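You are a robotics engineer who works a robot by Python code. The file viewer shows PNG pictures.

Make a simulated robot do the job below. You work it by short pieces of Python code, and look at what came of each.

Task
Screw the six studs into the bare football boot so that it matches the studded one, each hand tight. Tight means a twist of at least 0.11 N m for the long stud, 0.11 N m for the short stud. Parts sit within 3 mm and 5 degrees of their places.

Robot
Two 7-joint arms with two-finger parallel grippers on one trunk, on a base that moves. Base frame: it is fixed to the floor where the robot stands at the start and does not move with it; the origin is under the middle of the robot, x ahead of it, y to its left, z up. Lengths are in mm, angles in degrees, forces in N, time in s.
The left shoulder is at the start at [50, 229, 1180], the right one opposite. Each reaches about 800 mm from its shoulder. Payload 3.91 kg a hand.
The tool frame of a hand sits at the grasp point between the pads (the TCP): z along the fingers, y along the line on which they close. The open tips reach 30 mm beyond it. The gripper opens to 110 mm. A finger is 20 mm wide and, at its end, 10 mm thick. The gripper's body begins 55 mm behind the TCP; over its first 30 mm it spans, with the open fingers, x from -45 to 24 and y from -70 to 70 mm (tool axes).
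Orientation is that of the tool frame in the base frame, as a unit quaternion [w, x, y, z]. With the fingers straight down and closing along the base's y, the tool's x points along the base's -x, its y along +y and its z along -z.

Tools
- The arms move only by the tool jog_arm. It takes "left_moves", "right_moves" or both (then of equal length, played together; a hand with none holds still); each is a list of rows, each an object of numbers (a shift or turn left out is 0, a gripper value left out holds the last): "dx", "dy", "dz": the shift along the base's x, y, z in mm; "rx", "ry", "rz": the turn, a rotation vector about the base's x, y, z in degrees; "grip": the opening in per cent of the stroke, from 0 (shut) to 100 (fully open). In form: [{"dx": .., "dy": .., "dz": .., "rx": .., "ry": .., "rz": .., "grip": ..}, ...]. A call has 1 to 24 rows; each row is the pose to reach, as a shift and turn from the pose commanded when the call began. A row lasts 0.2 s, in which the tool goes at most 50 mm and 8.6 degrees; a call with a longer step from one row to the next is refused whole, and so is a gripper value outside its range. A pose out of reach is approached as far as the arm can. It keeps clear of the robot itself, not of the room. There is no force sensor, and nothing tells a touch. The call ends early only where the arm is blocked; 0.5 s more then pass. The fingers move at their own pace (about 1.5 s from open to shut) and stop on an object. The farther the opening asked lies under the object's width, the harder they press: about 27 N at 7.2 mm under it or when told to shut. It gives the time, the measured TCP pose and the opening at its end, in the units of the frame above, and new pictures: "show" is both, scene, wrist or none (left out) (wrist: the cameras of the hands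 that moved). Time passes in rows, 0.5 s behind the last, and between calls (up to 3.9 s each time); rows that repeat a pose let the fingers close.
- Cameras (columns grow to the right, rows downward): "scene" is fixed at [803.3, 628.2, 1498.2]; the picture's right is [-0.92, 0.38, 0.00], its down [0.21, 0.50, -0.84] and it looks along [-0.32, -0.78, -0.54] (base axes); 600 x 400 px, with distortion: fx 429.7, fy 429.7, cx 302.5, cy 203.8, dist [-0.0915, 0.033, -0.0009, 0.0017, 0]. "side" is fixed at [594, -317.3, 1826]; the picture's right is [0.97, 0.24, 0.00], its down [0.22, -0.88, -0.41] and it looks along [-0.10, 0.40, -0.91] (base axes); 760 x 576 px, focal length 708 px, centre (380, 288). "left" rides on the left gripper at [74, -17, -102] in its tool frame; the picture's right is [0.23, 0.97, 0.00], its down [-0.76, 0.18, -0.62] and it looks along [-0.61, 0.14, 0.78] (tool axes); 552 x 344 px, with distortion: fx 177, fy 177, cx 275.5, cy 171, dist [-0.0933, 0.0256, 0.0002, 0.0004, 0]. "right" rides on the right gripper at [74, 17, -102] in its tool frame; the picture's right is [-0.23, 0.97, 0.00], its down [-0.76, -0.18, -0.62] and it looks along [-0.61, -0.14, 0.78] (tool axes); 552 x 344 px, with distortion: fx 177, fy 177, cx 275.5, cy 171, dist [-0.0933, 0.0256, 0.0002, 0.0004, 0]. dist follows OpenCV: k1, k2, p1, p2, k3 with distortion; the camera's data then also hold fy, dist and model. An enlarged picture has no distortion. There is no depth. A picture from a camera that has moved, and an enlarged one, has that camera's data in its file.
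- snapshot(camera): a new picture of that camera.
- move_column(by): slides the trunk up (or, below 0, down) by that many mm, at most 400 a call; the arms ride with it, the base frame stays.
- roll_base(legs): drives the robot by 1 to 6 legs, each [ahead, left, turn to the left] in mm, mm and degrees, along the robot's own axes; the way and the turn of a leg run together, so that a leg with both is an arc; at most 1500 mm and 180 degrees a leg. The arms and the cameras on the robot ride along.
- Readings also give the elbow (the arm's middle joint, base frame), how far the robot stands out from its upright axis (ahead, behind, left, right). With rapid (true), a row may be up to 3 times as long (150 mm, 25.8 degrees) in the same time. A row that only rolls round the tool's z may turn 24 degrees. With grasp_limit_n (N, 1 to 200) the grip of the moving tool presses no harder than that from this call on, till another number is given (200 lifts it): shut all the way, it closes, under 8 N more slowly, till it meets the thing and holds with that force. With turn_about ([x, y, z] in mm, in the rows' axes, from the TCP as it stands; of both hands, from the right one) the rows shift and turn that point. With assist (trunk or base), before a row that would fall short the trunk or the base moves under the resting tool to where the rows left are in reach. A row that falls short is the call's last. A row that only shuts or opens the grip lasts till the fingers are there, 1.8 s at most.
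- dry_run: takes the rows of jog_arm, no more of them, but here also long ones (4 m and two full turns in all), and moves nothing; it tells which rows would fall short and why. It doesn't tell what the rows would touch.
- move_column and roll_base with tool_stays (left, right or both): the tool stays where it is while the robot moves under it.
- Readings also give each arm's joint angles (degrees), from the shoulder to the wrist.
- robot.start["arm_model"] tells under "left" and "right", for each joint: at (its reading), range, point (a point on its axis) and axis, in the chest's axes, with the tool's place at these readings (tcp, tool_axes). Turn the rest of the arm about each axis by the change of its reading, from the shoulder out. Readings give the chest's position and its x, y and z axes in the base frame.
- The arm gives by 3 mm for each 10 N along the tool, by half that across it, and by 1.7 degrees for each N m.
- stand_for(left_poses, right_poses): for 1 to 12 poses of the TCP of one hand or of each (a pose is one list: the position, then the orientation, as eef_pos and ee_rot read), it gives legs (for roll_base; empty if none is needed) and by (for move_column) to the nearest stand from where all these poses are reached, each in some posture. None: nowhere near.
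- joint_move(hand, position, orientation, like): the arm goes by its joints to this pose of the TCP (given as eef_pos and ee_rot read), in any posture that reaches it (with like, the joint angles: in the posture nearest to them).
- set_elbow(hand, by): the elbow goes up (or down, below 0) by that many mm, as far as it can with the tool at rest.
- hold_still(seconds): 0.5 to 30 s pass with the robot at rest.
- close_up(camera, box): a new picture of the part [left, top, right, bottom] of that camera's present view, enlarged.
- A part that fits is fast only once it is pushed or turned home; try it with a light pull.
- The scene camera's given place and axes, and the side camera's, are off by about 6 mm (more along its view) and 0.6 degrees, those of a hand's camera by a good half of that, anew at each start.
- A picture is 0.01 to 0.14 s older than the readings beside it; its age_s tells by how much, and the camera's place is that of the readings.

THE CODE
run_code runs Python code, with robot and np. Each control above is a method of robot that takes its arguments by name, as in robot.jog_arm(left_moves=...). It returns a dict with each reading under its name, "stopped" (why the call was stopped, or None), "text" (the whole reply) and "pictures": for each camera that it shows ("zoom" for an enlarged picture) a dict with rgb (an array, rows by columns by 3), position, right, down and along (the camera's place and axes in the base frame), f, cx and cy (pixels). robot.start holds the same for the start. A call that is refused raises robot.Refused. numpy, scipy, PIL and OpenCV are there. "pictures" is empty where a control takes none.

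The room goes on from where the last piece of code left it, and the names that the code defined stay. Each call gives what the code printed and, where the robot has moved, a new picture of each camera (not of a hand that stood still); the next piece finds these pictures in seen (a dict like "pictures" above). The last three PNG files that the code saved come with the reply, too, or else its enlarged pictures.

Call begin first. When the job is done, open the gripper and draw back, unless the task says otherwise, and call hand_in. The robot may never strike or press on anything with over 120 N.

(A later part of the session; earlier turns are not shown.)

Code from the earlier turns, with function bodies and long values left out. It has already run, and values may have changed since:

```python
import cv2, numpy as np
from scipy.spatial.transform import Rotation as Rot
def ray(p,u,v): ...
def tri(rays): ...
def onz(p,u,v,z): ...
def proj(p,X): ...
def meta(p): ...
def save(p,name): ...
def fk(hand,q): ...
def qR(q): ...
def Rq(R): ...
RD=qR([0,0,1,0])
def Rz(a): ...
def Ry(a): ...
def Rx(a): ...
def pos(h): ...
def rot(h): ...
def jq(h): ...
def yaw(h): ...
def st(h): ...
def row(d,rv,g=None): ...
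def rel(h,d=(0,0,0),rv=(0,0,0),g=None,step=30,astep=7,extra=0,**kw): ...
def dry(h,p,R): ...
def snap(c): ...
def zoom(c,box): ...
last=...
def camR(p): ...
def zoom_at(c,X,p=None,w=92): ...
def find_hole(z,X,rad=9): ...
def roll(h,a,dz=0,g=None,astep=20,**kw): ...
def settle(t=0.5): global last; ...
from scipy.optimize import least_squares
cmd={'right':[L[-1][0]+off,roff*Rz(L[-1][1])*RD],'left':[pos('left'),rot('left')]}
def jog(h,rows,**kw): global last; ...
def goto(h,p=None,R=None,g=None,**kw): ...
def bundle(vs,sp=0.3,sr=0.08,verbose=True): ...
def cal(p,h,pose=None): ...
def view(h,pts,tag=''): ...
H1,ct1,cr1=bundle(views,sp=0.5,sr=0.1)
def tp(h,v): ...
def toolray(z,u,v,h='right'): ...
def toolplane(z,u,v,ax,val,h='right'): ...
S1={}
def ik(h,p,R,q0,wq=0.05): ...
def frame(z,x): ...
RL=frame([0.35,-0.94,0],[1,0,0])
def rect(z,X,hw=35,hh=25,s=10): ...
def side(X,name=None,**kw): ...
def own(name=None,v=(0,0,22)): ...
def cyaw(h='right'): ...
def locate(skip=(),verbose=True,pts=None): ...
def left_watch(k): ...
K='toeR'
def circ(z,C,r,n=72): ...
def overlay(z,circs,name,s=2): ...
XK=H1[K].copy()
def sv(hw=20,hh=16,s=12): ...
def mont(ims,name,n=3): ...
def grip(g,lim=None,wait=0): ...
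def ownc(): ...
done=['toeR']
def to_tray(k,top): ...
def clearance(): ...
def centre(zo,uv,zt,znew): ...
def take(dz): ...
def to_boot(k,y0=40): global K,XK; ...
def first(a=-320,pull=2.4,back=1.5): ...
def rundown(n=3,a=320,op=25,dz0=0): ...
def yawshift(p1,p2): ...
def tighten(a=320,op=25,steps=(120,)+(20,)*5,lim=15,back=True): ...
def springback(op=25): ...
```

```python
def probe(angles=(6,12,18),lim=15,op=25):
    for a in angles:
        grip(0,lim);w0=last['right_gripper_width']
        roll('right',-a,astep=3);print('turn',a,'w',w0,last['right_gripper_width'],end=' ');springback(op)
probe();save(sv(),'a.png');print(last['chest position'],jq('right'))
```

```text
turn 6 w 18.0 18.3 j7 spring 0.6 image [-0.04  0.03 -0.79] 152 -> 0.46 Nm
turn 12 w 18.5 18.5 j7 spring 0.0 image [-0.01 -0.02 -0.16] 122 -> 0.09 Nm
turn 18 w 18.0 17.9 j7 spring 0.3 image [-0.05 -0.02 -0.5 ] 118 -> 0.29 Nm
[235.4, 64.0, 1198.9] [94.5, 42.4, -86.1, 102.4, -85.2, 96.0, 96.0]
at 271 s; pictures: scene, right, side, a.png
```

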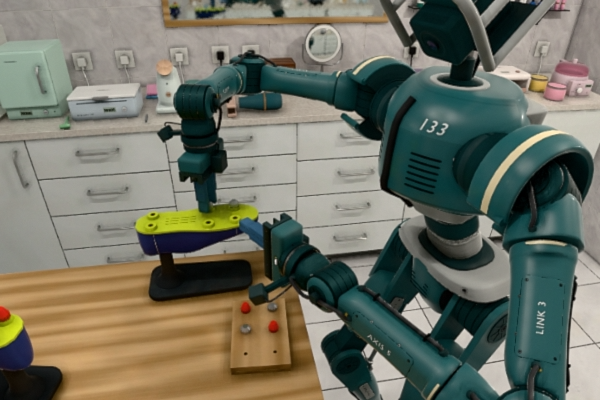

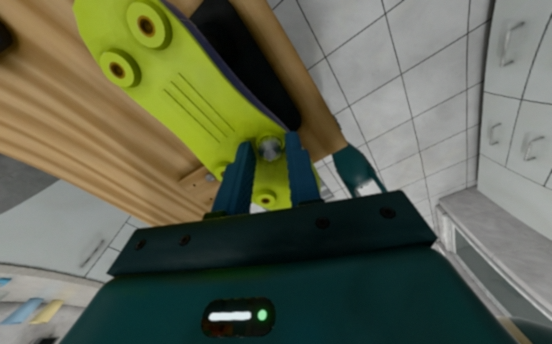

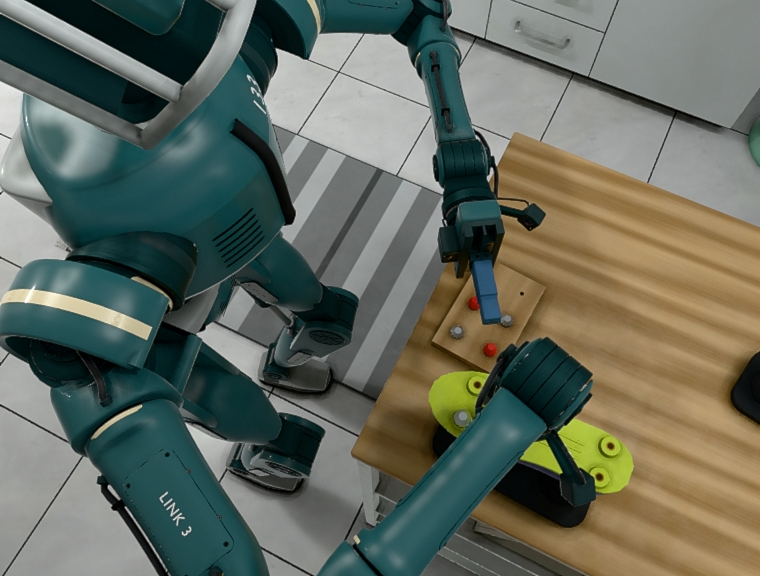

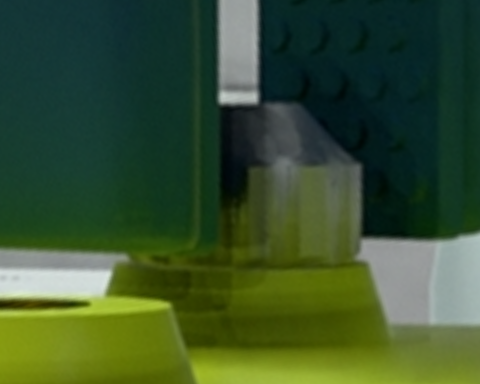

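```python
done.append('midR')
def to_tray1(k,yw=-95):
    global last
    X=S1[k]
    goto('right',[*cmd['right'][0][:2],1112],step=12)
    goto('left',[620,340,1064],RL)
    goto('left',[X[0]-20,330,985],RL)
    roll('right',yw-cyaw(),g=30)
    goto('right',[X[0],X[1],1112],Rz(yw)*RD)
    goto('right',[X[0],X[1],1010],step=20);st('right');print(clearance(),last['chest position'])
to_tray1('r1')
last=robot.set_elbow(hand='right',by=35);st('right');print(clearance(),cmd['right'][0])
```

```text
right t 281.1 pos [ 668.2   46.9 1011.7] z [ 0.0027 -0.0029 -1.    ] yaw -94.94 w 32.9 q [90.4, 17.5, -89.9, 95.6, -89.7, 90.3, -7.2] stop None
([211, 147], [584.2, -240.5, 1200.5]) [234.2, 62.7, 1199.3]
right t 281.9 pos [ 667.9   47.4 1011.9] z [ 2.8e-03 -1.0e-04 -1.0e+00] yaw -94.78 w 32.9 q [98.0, 16.8, -99.3, 95.7, -83.2, 82.5, -7.6] stop None
([237, 159], [582.8, -240.6, 1241.5]) [ 667.40148439   46.859908   1010.        ]
at 282 s; pictures: scene, right, left, side
```

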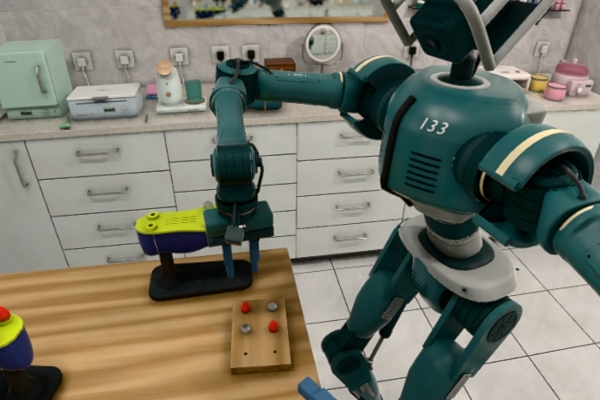

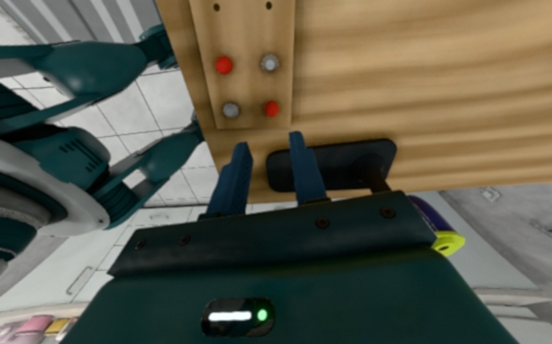

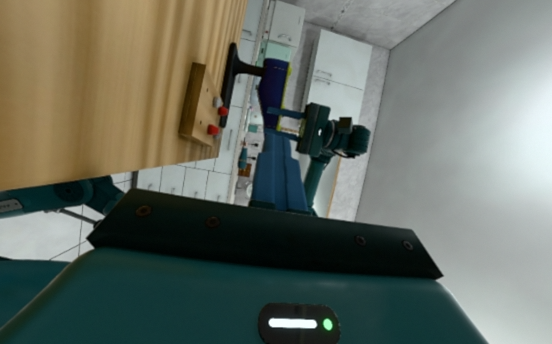

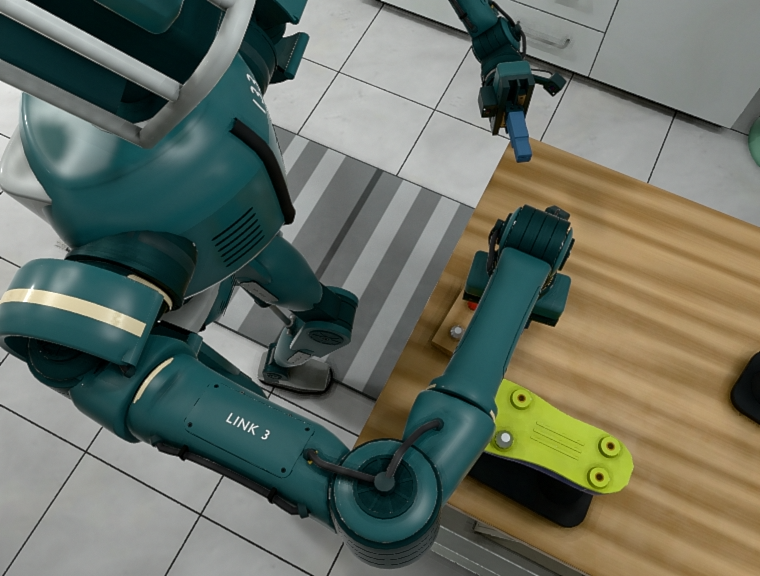

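```python
def hover(k,z):
    X=S1[k]
    goto('right',[X[0],X[1],z],step=12);settle();st('right');print(clearance())
    zs=side([X[0],X[1],900],'a.png');zo=own('b.png',(0,0,30));return zo
zo=hover('r1',938)
```

```text
right t 284.0 pos [666.7  47.3 938.5] z [ 0.0012 -0.0043 -1.    ] yaw -94.94 w 32.9 q [90.9, 15.9, -104.0, 94.3, -90.3, 76.4, -7.0] stop None
([204, 97], [586.5, -233.1, 1199.0])
at 284 s; pictures: scene, right, side, a.png, b.png
```

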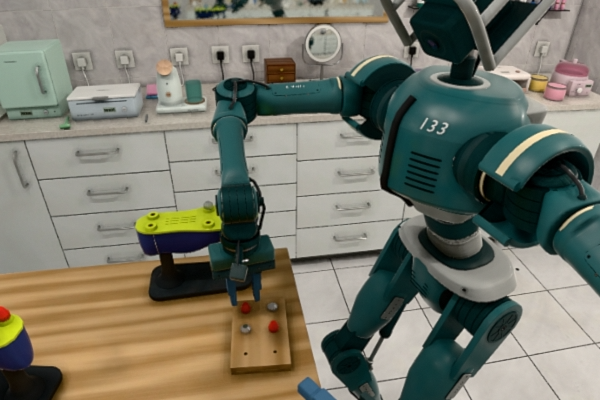

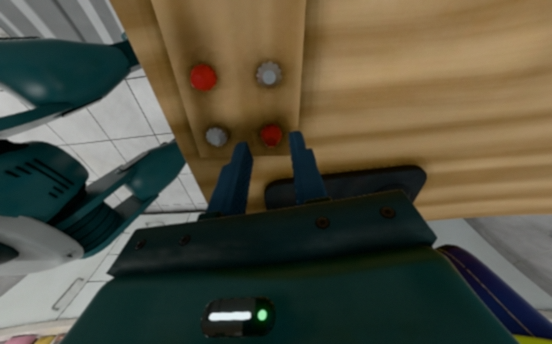

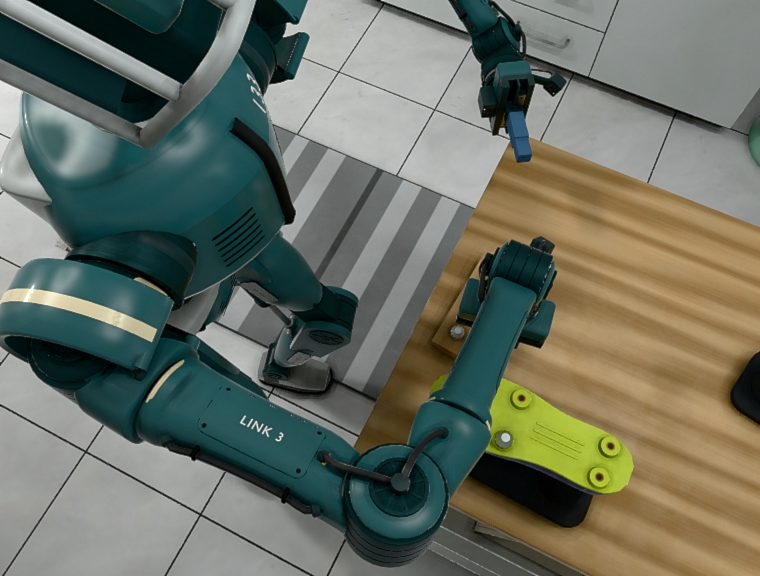

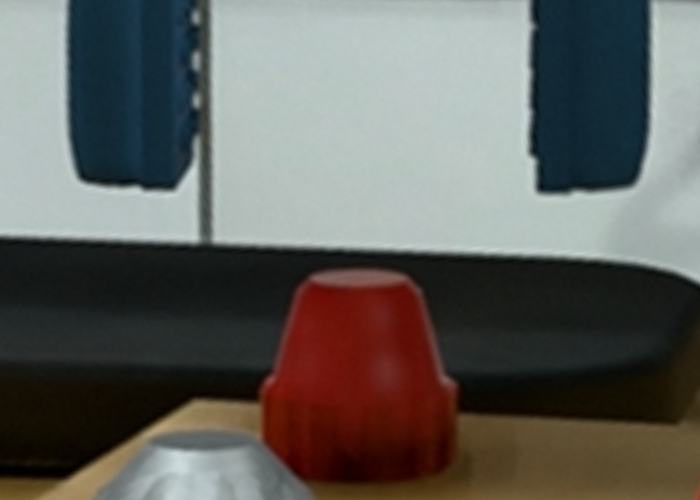

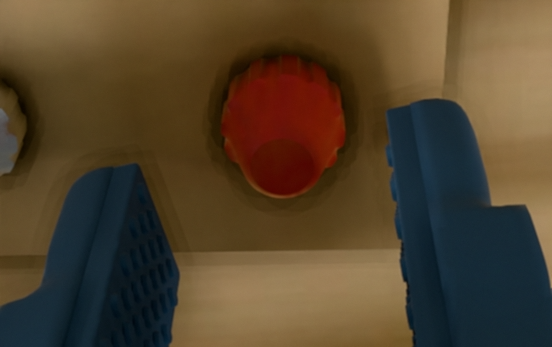

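```python
def centre(zo,uv,zt,znew,k):
    v=toolplane(zo,*uv,2,zt);X=tp('right',[v[0]+0.5,v[1],0]);print('offset',v.round(2))
    goto('right',[X[0],X[1],znew],step=6);settle();st('right');print(clearance())
    zs=side([*S1[k][:2],892],'a.png');return own('b.png')
zo=centre(zo,(281,167),36.4,911.3,'r1');print(proj(zo,tp('right',[-0.5,0,9.7])))
```

```text
offset [-2.12 -0.3  36.4 ]
right t 285.8 pos [666.8  45.9 911.9] z [ 0.0012 -0.0043 -1.    ] yaw -94.94 w 32.9 q [88.2, 15.5, -105.7, 93.2, -92.8, 74.1, -7.0] stop None
([192, 74], [587.9, -230.9, 1185.4])
[277.28475027 229.18401062]
at 286 s; pictures: scene, right, side, a.png, b.png
```

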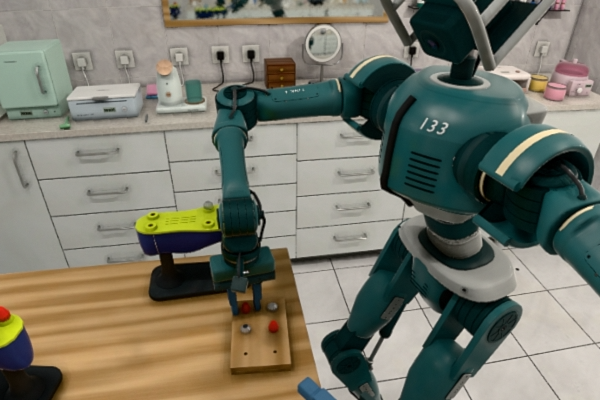

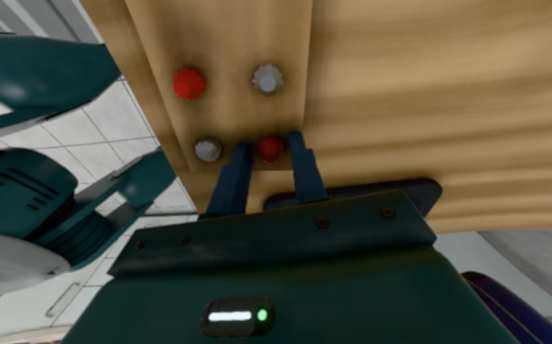

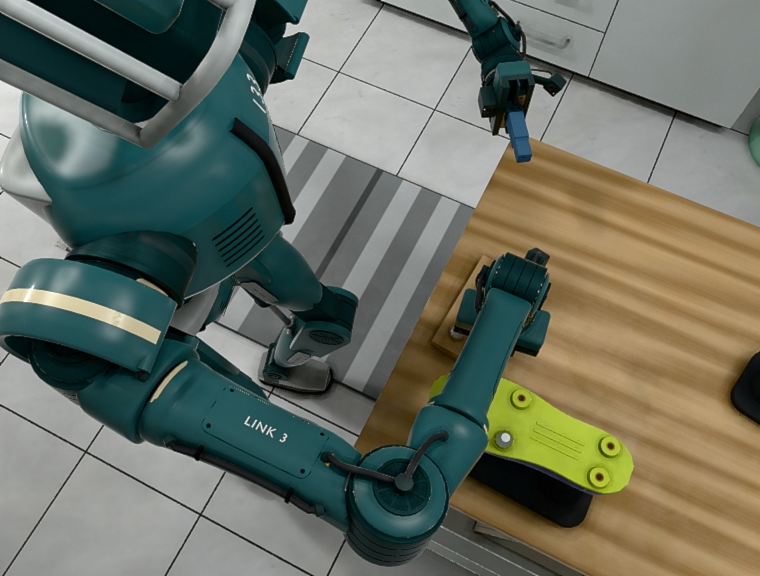

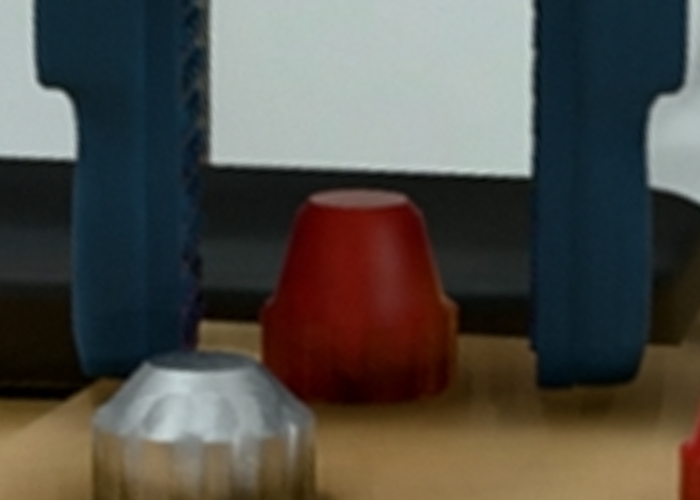

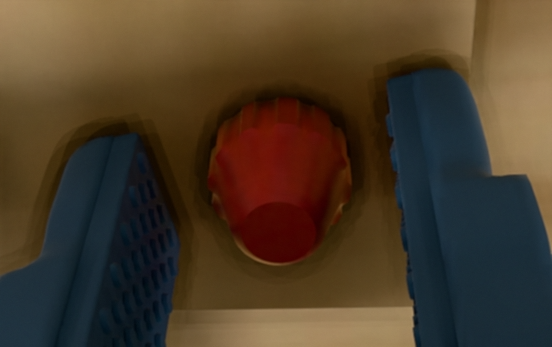

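```python
def to_boot(k,y0=40,z=1073):
    global K,XK
    K=k;XK=H1[k].copy()
    goto('right',[*cmd['right'][0][:2],1115],step=20)
    goto('right',[XK[0],XK[1],1115],step=25)
    roll('right',y0-cyaw(),astep=15)
    goto('right',[XK[0],XK[1],1115],Rz(y0)*RD)
    goto('left',[650,330,1064],RL);left_watch(k)
    goto('right',[XK[0],XK[1],z],step=8);settle();st('right');st('left')
    L=locate(skip=done+[k])
    zs=side(XK,'a.png',hw=30,hh=20,s=12);zo=own()
    overlay(zo,[(H1[j],r,(255,0,255)) for j in H1 for r in(5,10.5)],'b.png')
    return zo
a=take(-0.4);save(a,'c.png')
zo=to_boot('heelR',y0=20,z=1076)
```

```text
width 18.2
right t 302.5 pos [ 797.7 -128.6 1077.3] z [-3.9e-03 -7.0e-04 -1.0e+00] yaw 20.28 w 18.2 q [98.6, 30.3, -91.3, 70.6, -83.8, 95.5, -160.0] stop None
left t 302.5 pos [ 748.5   24.9 1064.6] z [ 0.348  -0.9375  0.0084] yaw -159.55 w 0.0 q [73.0, 36.5, -91.8, 98.5, 44.5, 11.5, -60.3] stop None
holes ['midL', 'heelL'] err [-1.55 -0.38  0.94  0.    0.01  0.02] res 0.01
at 302 s; pictures: scene, right, left, side, c.png, a.png, b.png
```

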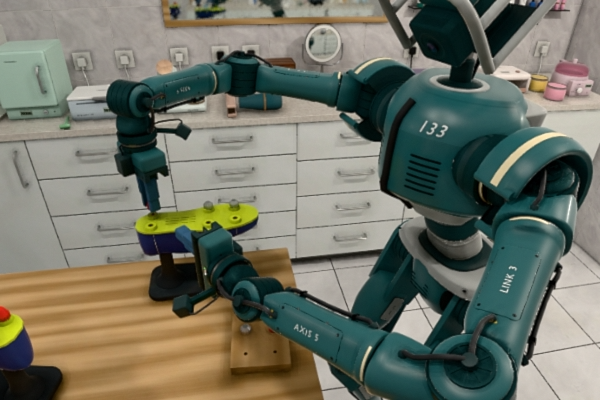

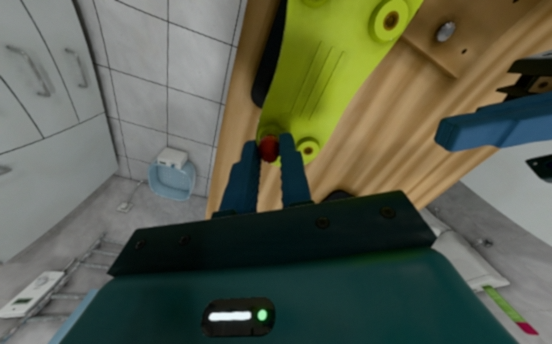

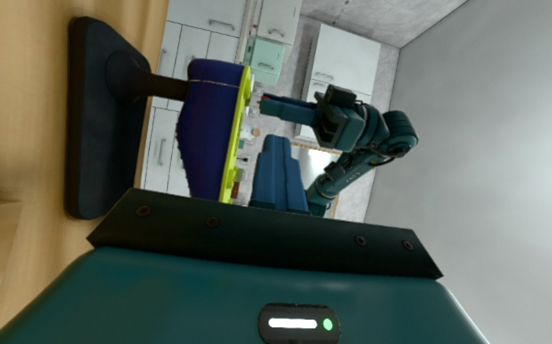

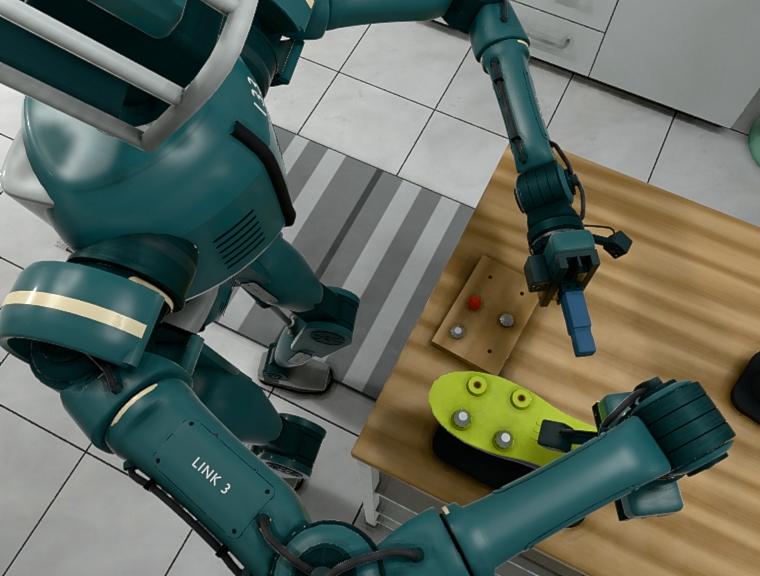

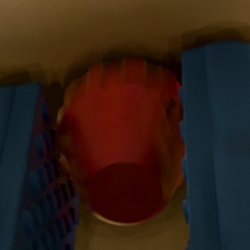

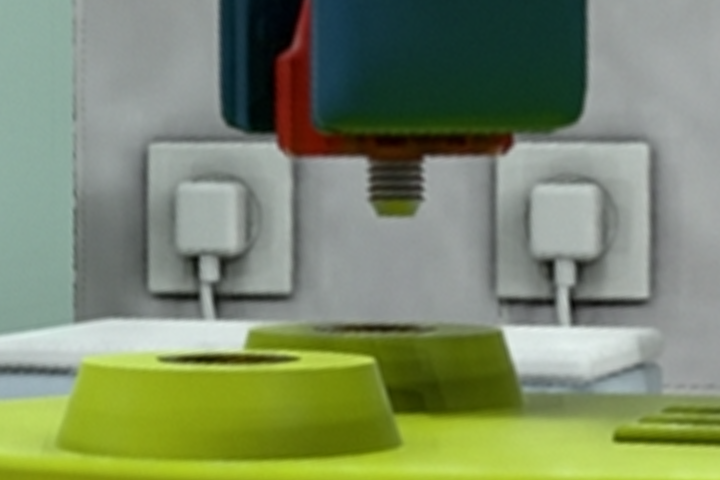

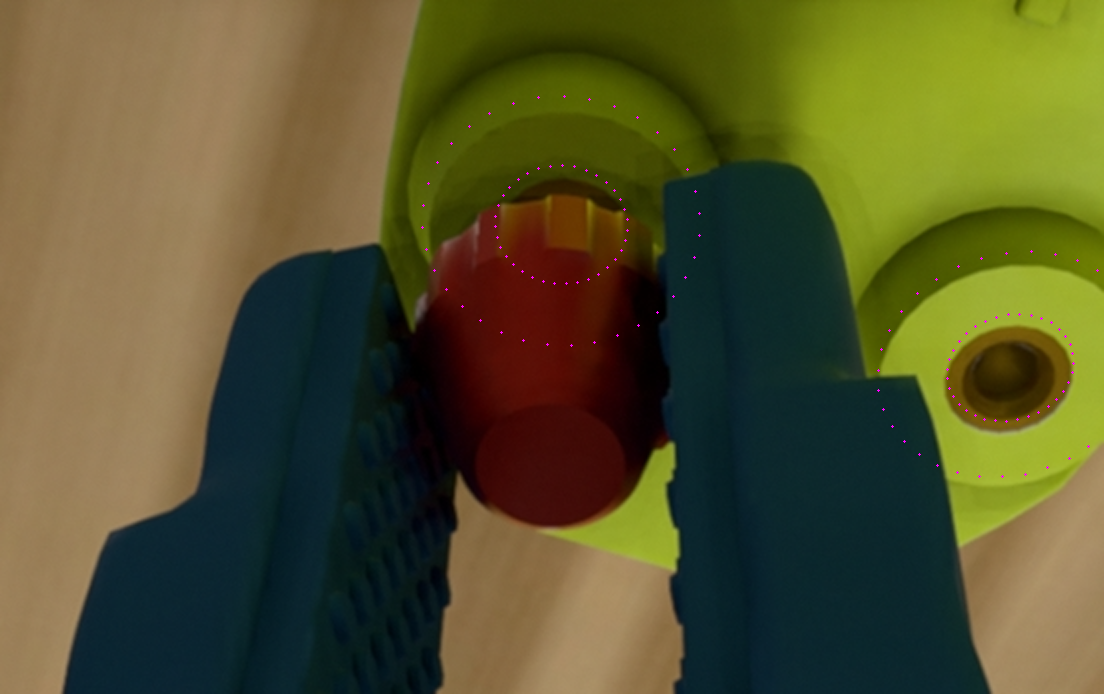

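```python
def lower(ds):
    ims=[];ow=[]
    for d in ds:
        rel('right',d,step=1.5);ims.append(sv());ow.append(ownc())
    st('right');mont(ims,'a.png',2);mont(ow,'b.png',4);print(cmd['right'][0])
lower(([1.7,0.6,-7.4],[0,0,-2.5],[0,0,-1.5],[0,0,-0.8]))
```

```text
right t 305.4 pos [ 800.1 -128.4 1067. ] z [-3.9e-03 -7.0e-04 -1.0e+00] yaw 20.28 w 18.2 q [97.5, 30.0, -91.6, 70.3, -84.4, 94.4, -160.1] stop None
[ 800.23950256 -127.09009771 1063.8       ]
at 305 s; pictures: scene, right, side, a.png, b.png
```

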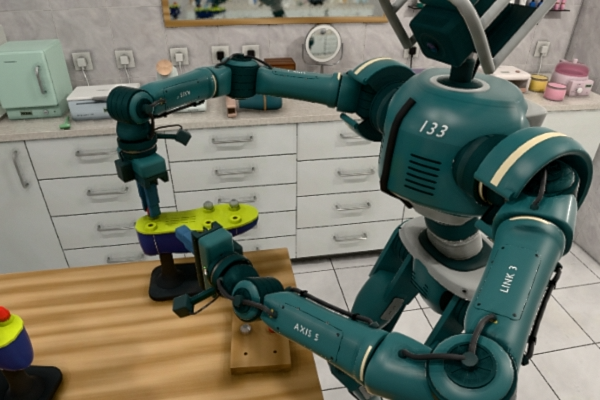

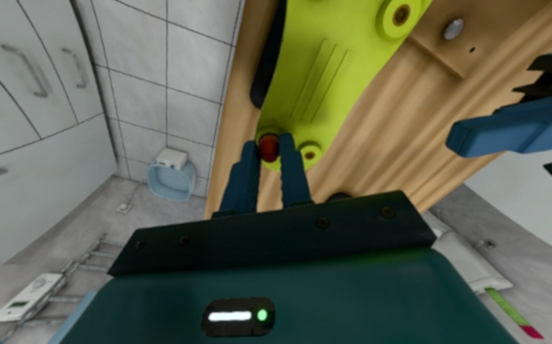

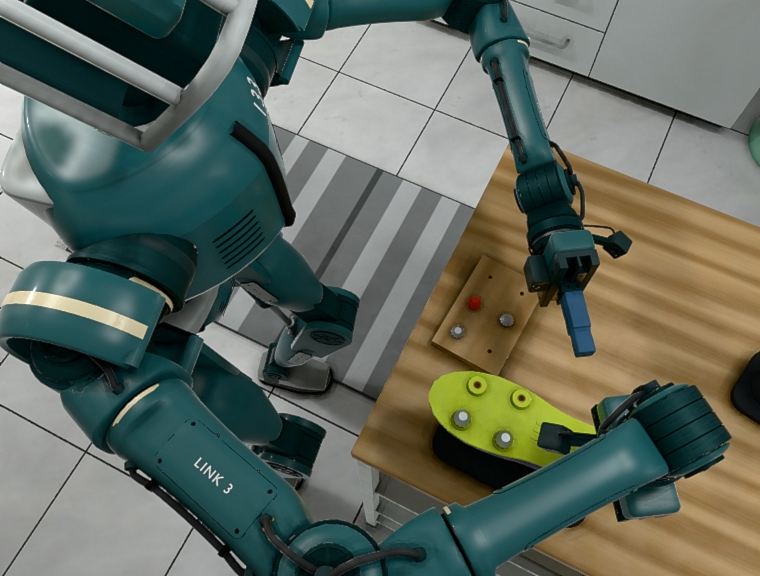

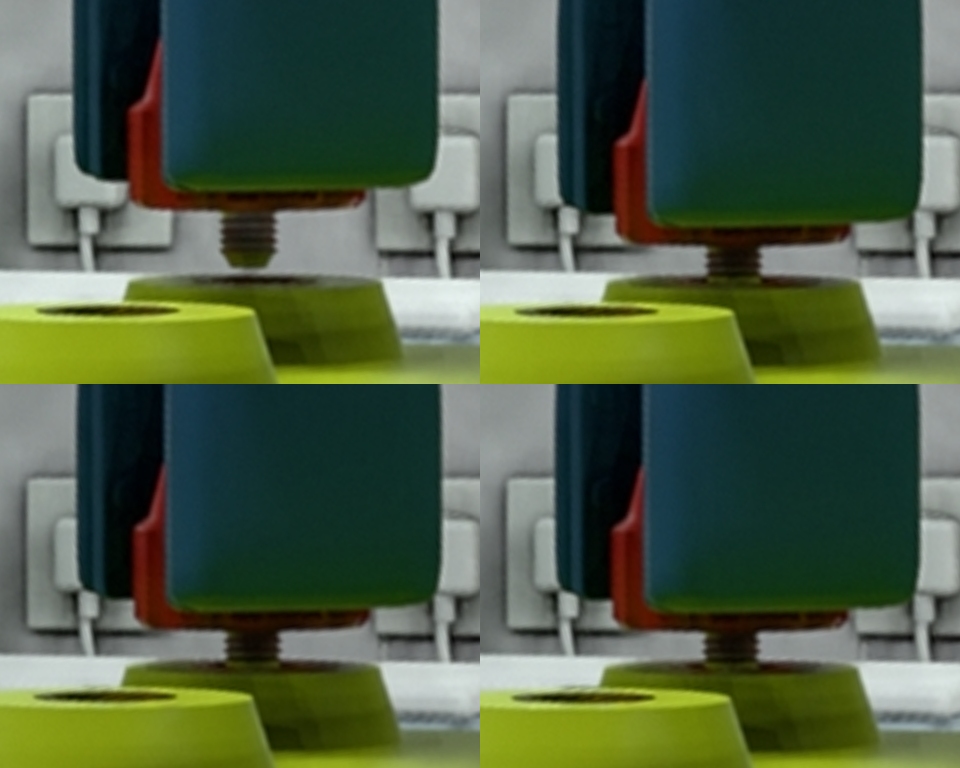

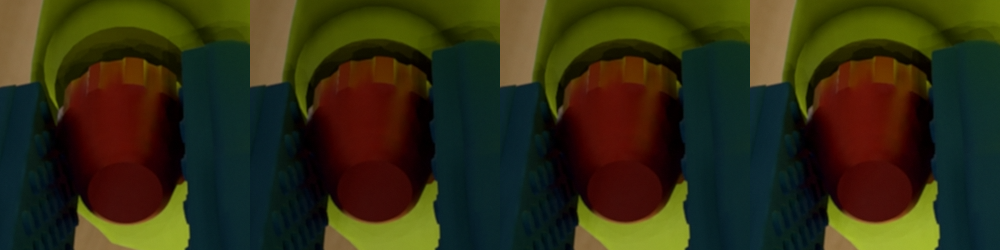

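```python
rel('right',[-0.5,0,1.0])
first()
```

```text
right t 310.7 pos [ 799.2 -128.2 1065.4] z [ 3.0e-04 -4.5e-03 -1.0e+00] yaw 59.90 w 18.2 q [104.2, 29.3, -104.6, 70.9, -75.9, 87.2, 159.4] stop None
[ 799.73950256 -127.09009771 1065.        ]
at 313 s; pictures: scene, right, side, a.png
```

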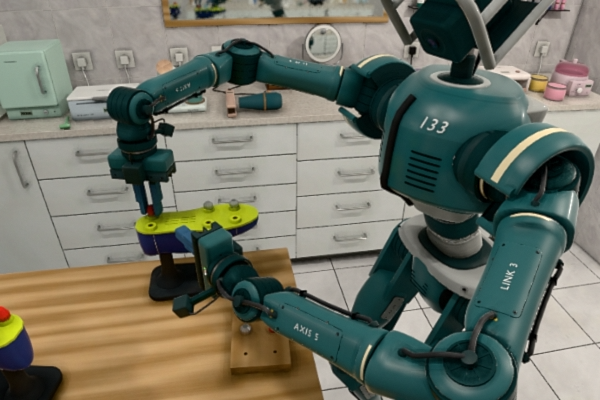

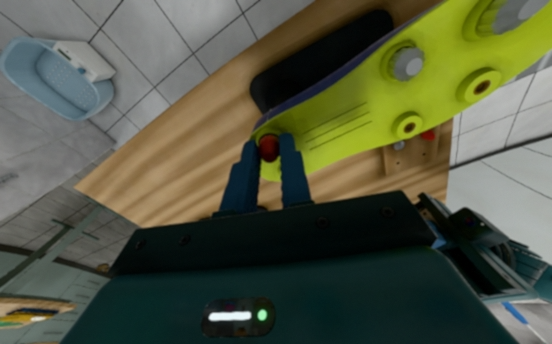

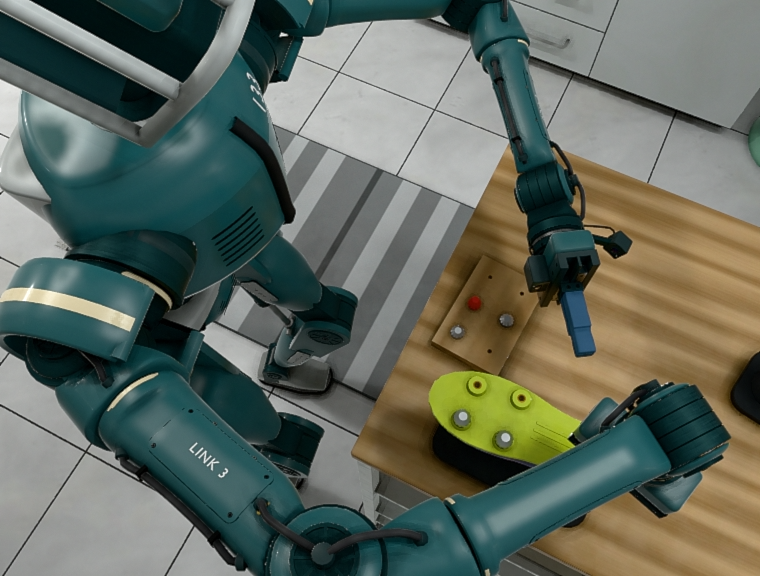

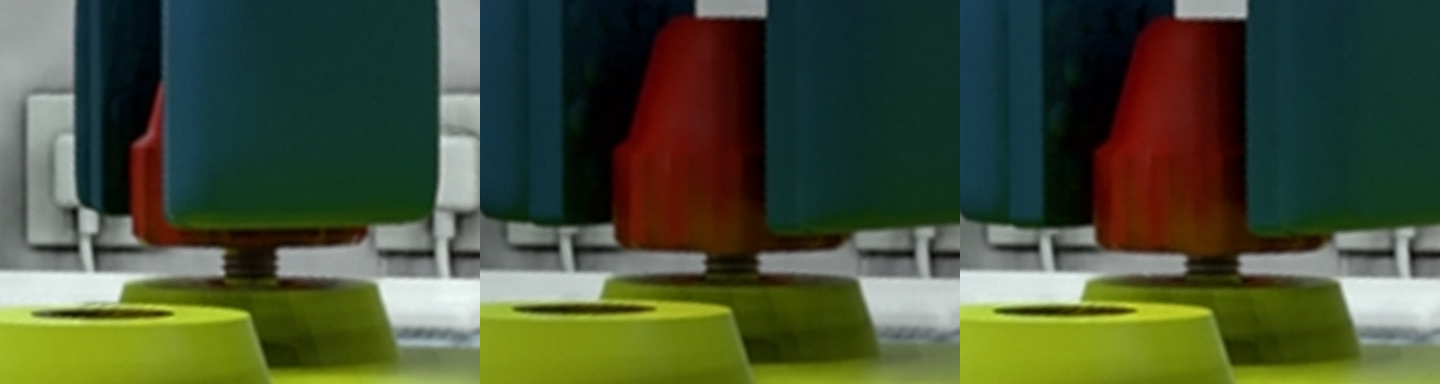

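```python
rundown(dz0=-0.4)
```

```text
18.7 18.7 [104.4, 29.2, -104.7, 70.7, -75.6, 87.4, 159.1] [ 798.9 -126.6 1063.6]
18.2 18.3 [103.7, 29.5, -103.7, 70.9, -76.5, 87.6, 159.3] [ 799.8 -126.8 1064.2]
18.1 18.0 [106.3, 29.0, -107.3, 70.8, -73.5, 86.2, 159.0] [ 798.9 -128.4 1063.2]
[ 799.73950256 -127.09009771 1062.47      ]
at 345 s; pictures: scene, right, side, a.png, b.png
```

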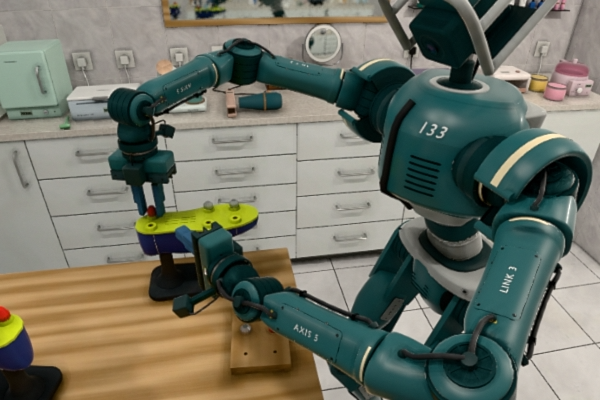

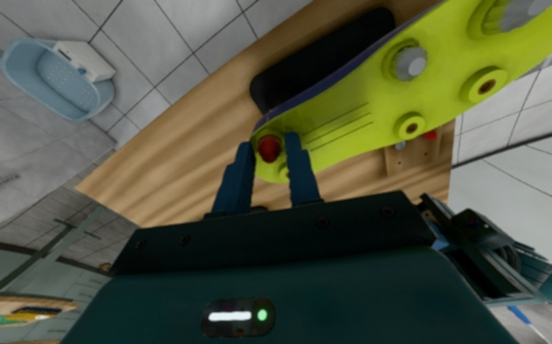

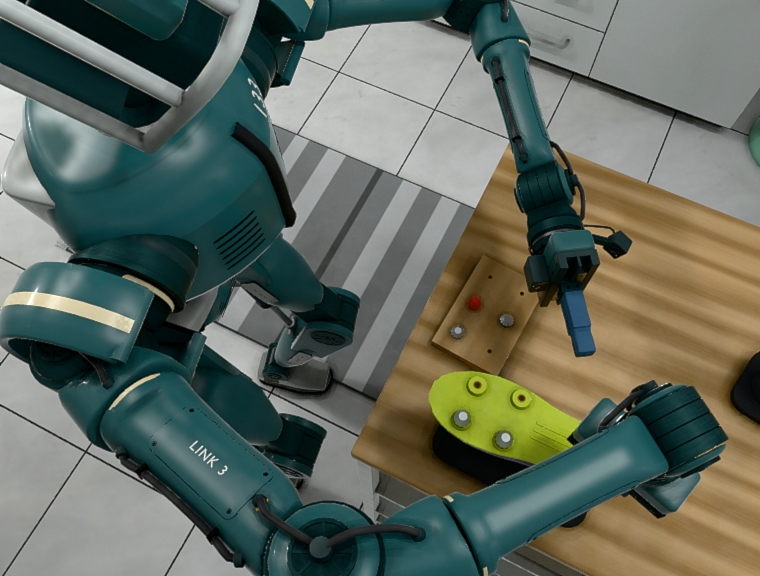

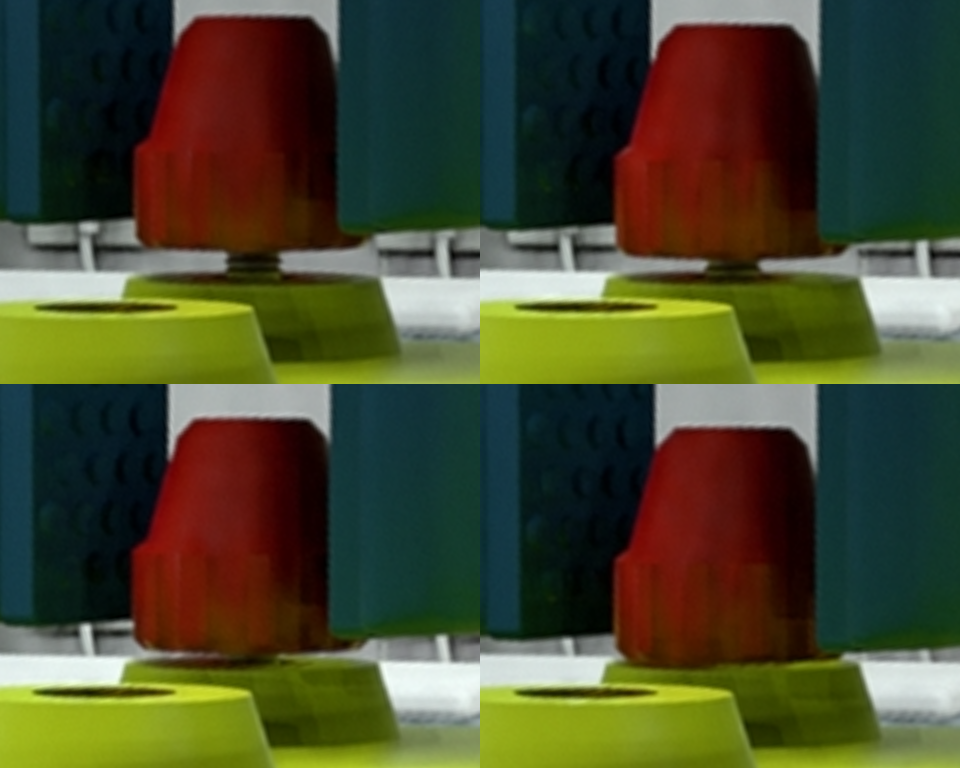

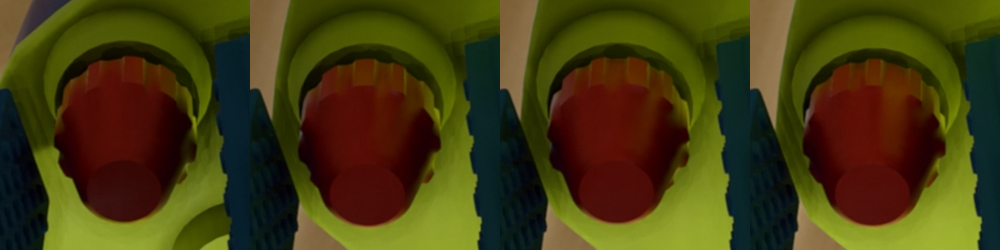

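```python
rel('right',[0.1,-0.7,0])
tighten(steps=(120,)+(20,)*6,lim=13)
probe((6,9,12),lim=13);save(sv(),'a.png')
```

```text
widths [18.4, 18.4, 18.4, 18.3, 18.9, 18.4, 18.3, 18.5]
j7 spring 0.1 image [-0.04  0.05 -0.31] 78 -> 0.18 Nm
turn 6 w 18.6 18.6 j7 spring 0.6 image [-0.05  0.04 -0.6 ] 85 -> 0.35 Nm
turn 9 w 18.4 18.4 j7 spring 0.4 image [-0.01  0.06 -0.47] 72 -> 0.28 Nm
turn 12 w 18.2 18.3 j7 spring 0.0 image [ 0.03  0.   -0.  ] 75 -> 0.00 Nm
at 369 s; pictures: scene, right, side, b.png, a.png
```

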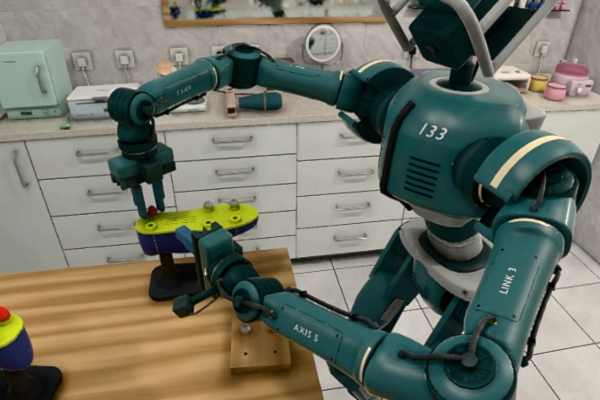

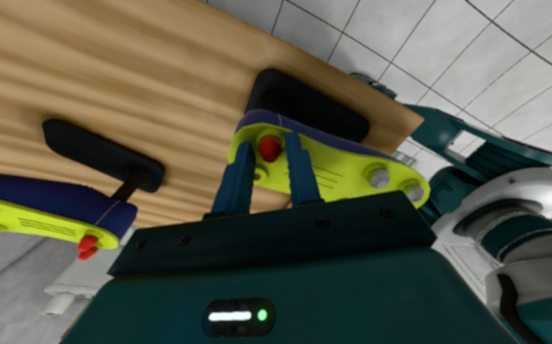

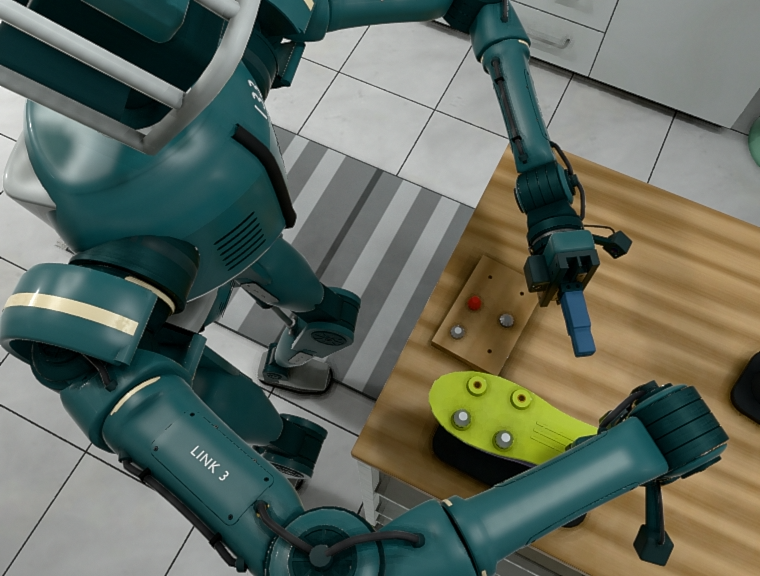

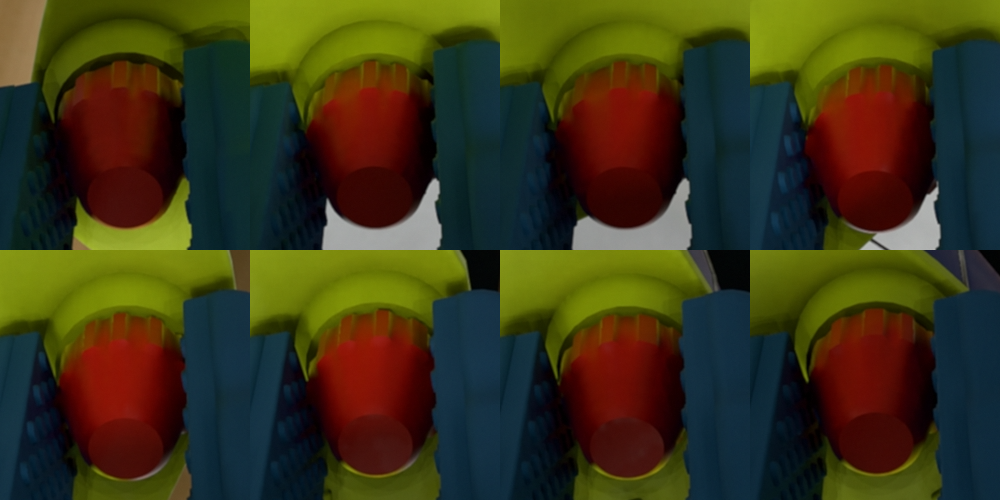

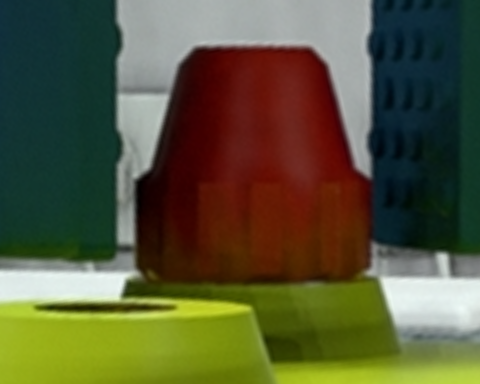

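```python
probe((5,),lim=13);save(sv(),'a.png');print(jq('right'))
```

```text
turn 5 w 18.7 18.5 j7 spring 0.5 image [ 0.03  0.01 -0.65] 53 -> 0.38 Nm
[104.6, 29.5, -103.7, 70.7, -75.9, 88.3, 111.3]
at 371 s; pictures: scene, right, side, a.png
```

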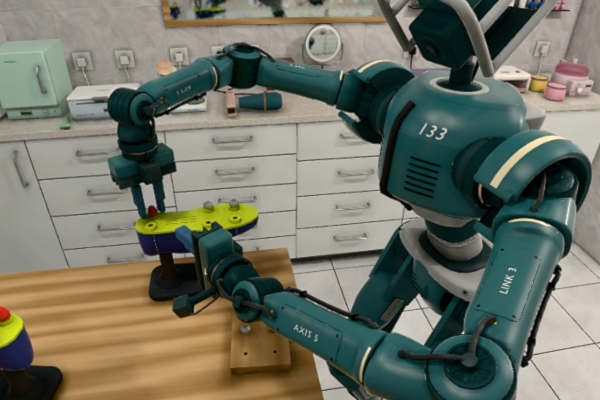

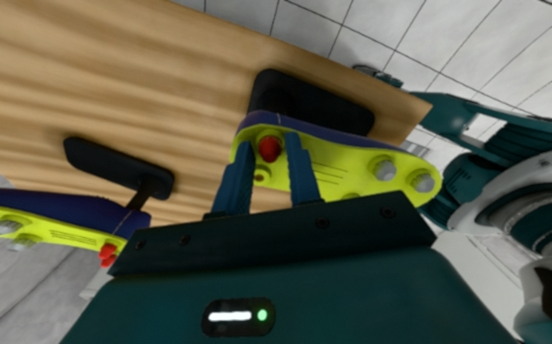

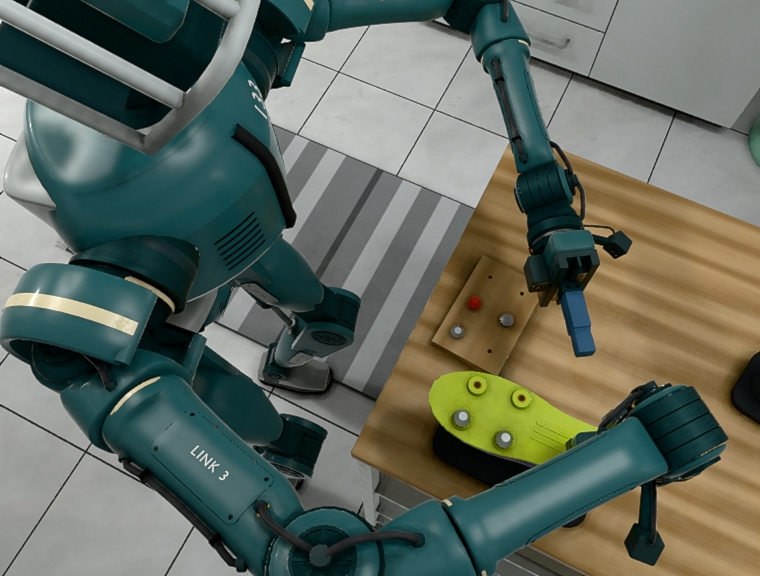

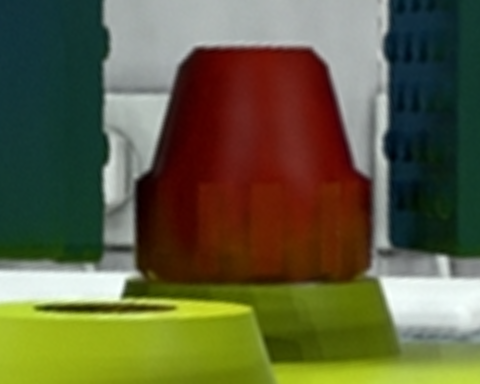

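```python
done.append('heelR')
to_tray1('r2',-100)
if last['right_elbow'][2]<1235: last=robot.set_elbow(hand='right',by=float(1240-last['right_elbow'][2]))
zo=hover('r2',938)
```

```text
right t 382.9 pos [ 633.9  110.9 1010.7] z [-2.0e-04 -2.8e-03 -1.0e+00] yaw -100.07 w 32.5 q [98.4, 6.8, -98.1, 93.7, -82.0, 82.6, 5.6] stop None
([206, 168], [592.6, -184.0, 1238.8]) [235.2, 62.3, 1195.0]
right t 384.9 pos [632.7 111.5 938.5] z [-2.0e-04 -2.8e-03 -1.0e+00] yaw -100.07 w 32.5 q [91.6, 5.6, -103.7, 92.3, -88.9, 76.5, 6.1] stop None
([170, 115], [592.0, -178.4, 1197.6])
at 385 s; pictures: scene, right, left, side, a.png, b.png
```

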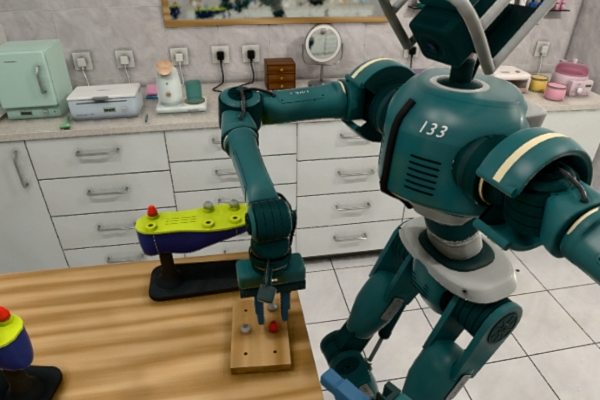

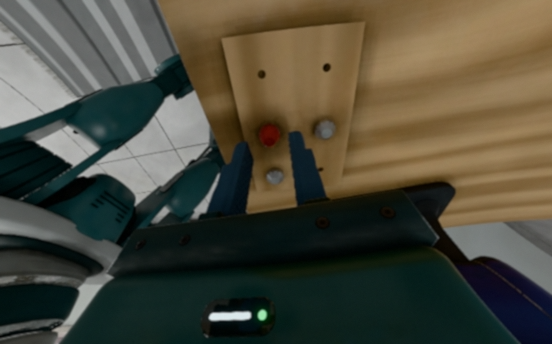

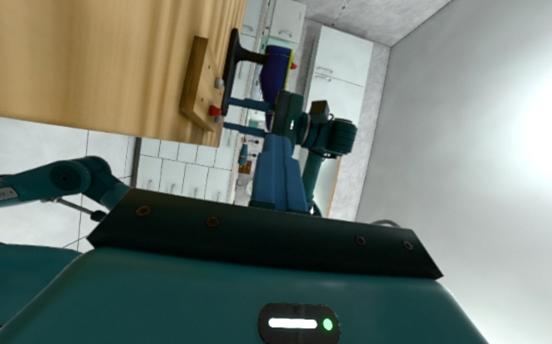

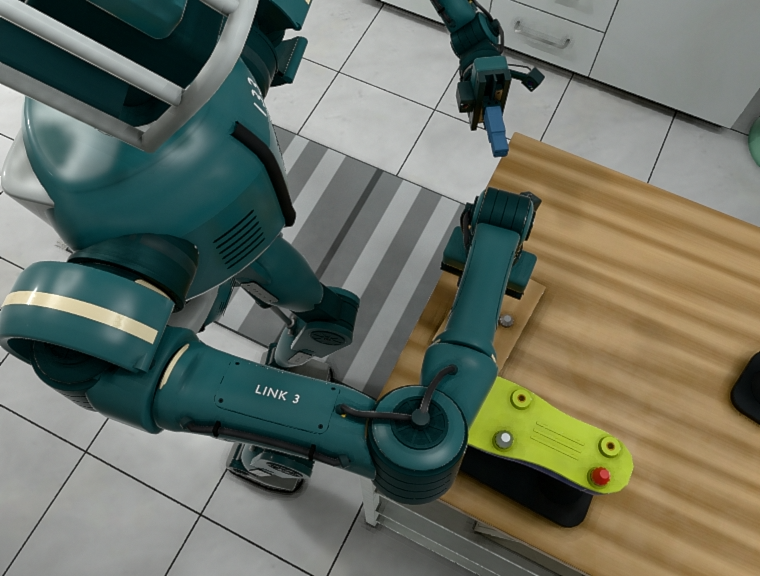

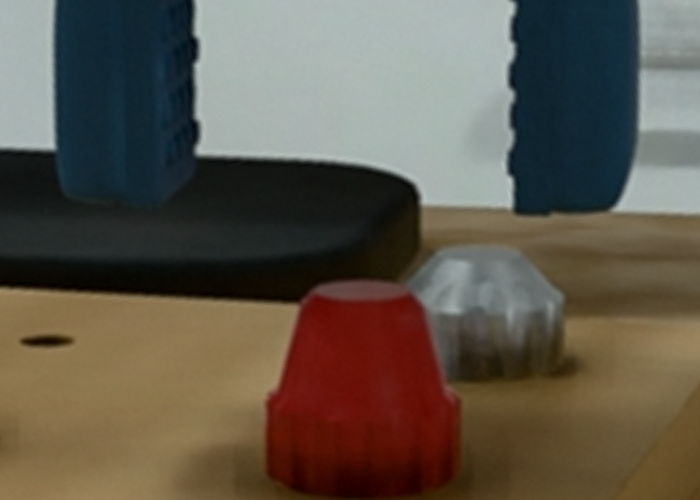

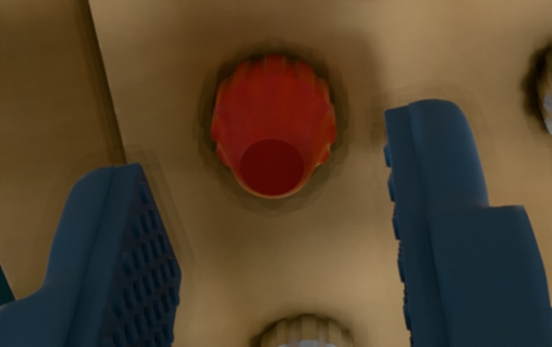

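```python
zo=centre(zo,(271.5,167),36.5,911.3,'r2');print(proj(zo,tp('right',[-0.5,0,9.0])))
```

```text
offset [-1.85 -1.7  36.5 ]
right t 386.8 pos [631.4 108.6 913.2] z [ 0.0026 -0.0031 -1.    ] yaw -100.07 w 32.5 q [89.1, 5.4, -105.8, 91.9, -91.6, 74.3, 6.6] stop None
([157, 97], [594.5, -176.7, 1186.4])
[277.18313549 232.28347186]
at 387 s; pictures: scene, right, side, a.png, b.png
```

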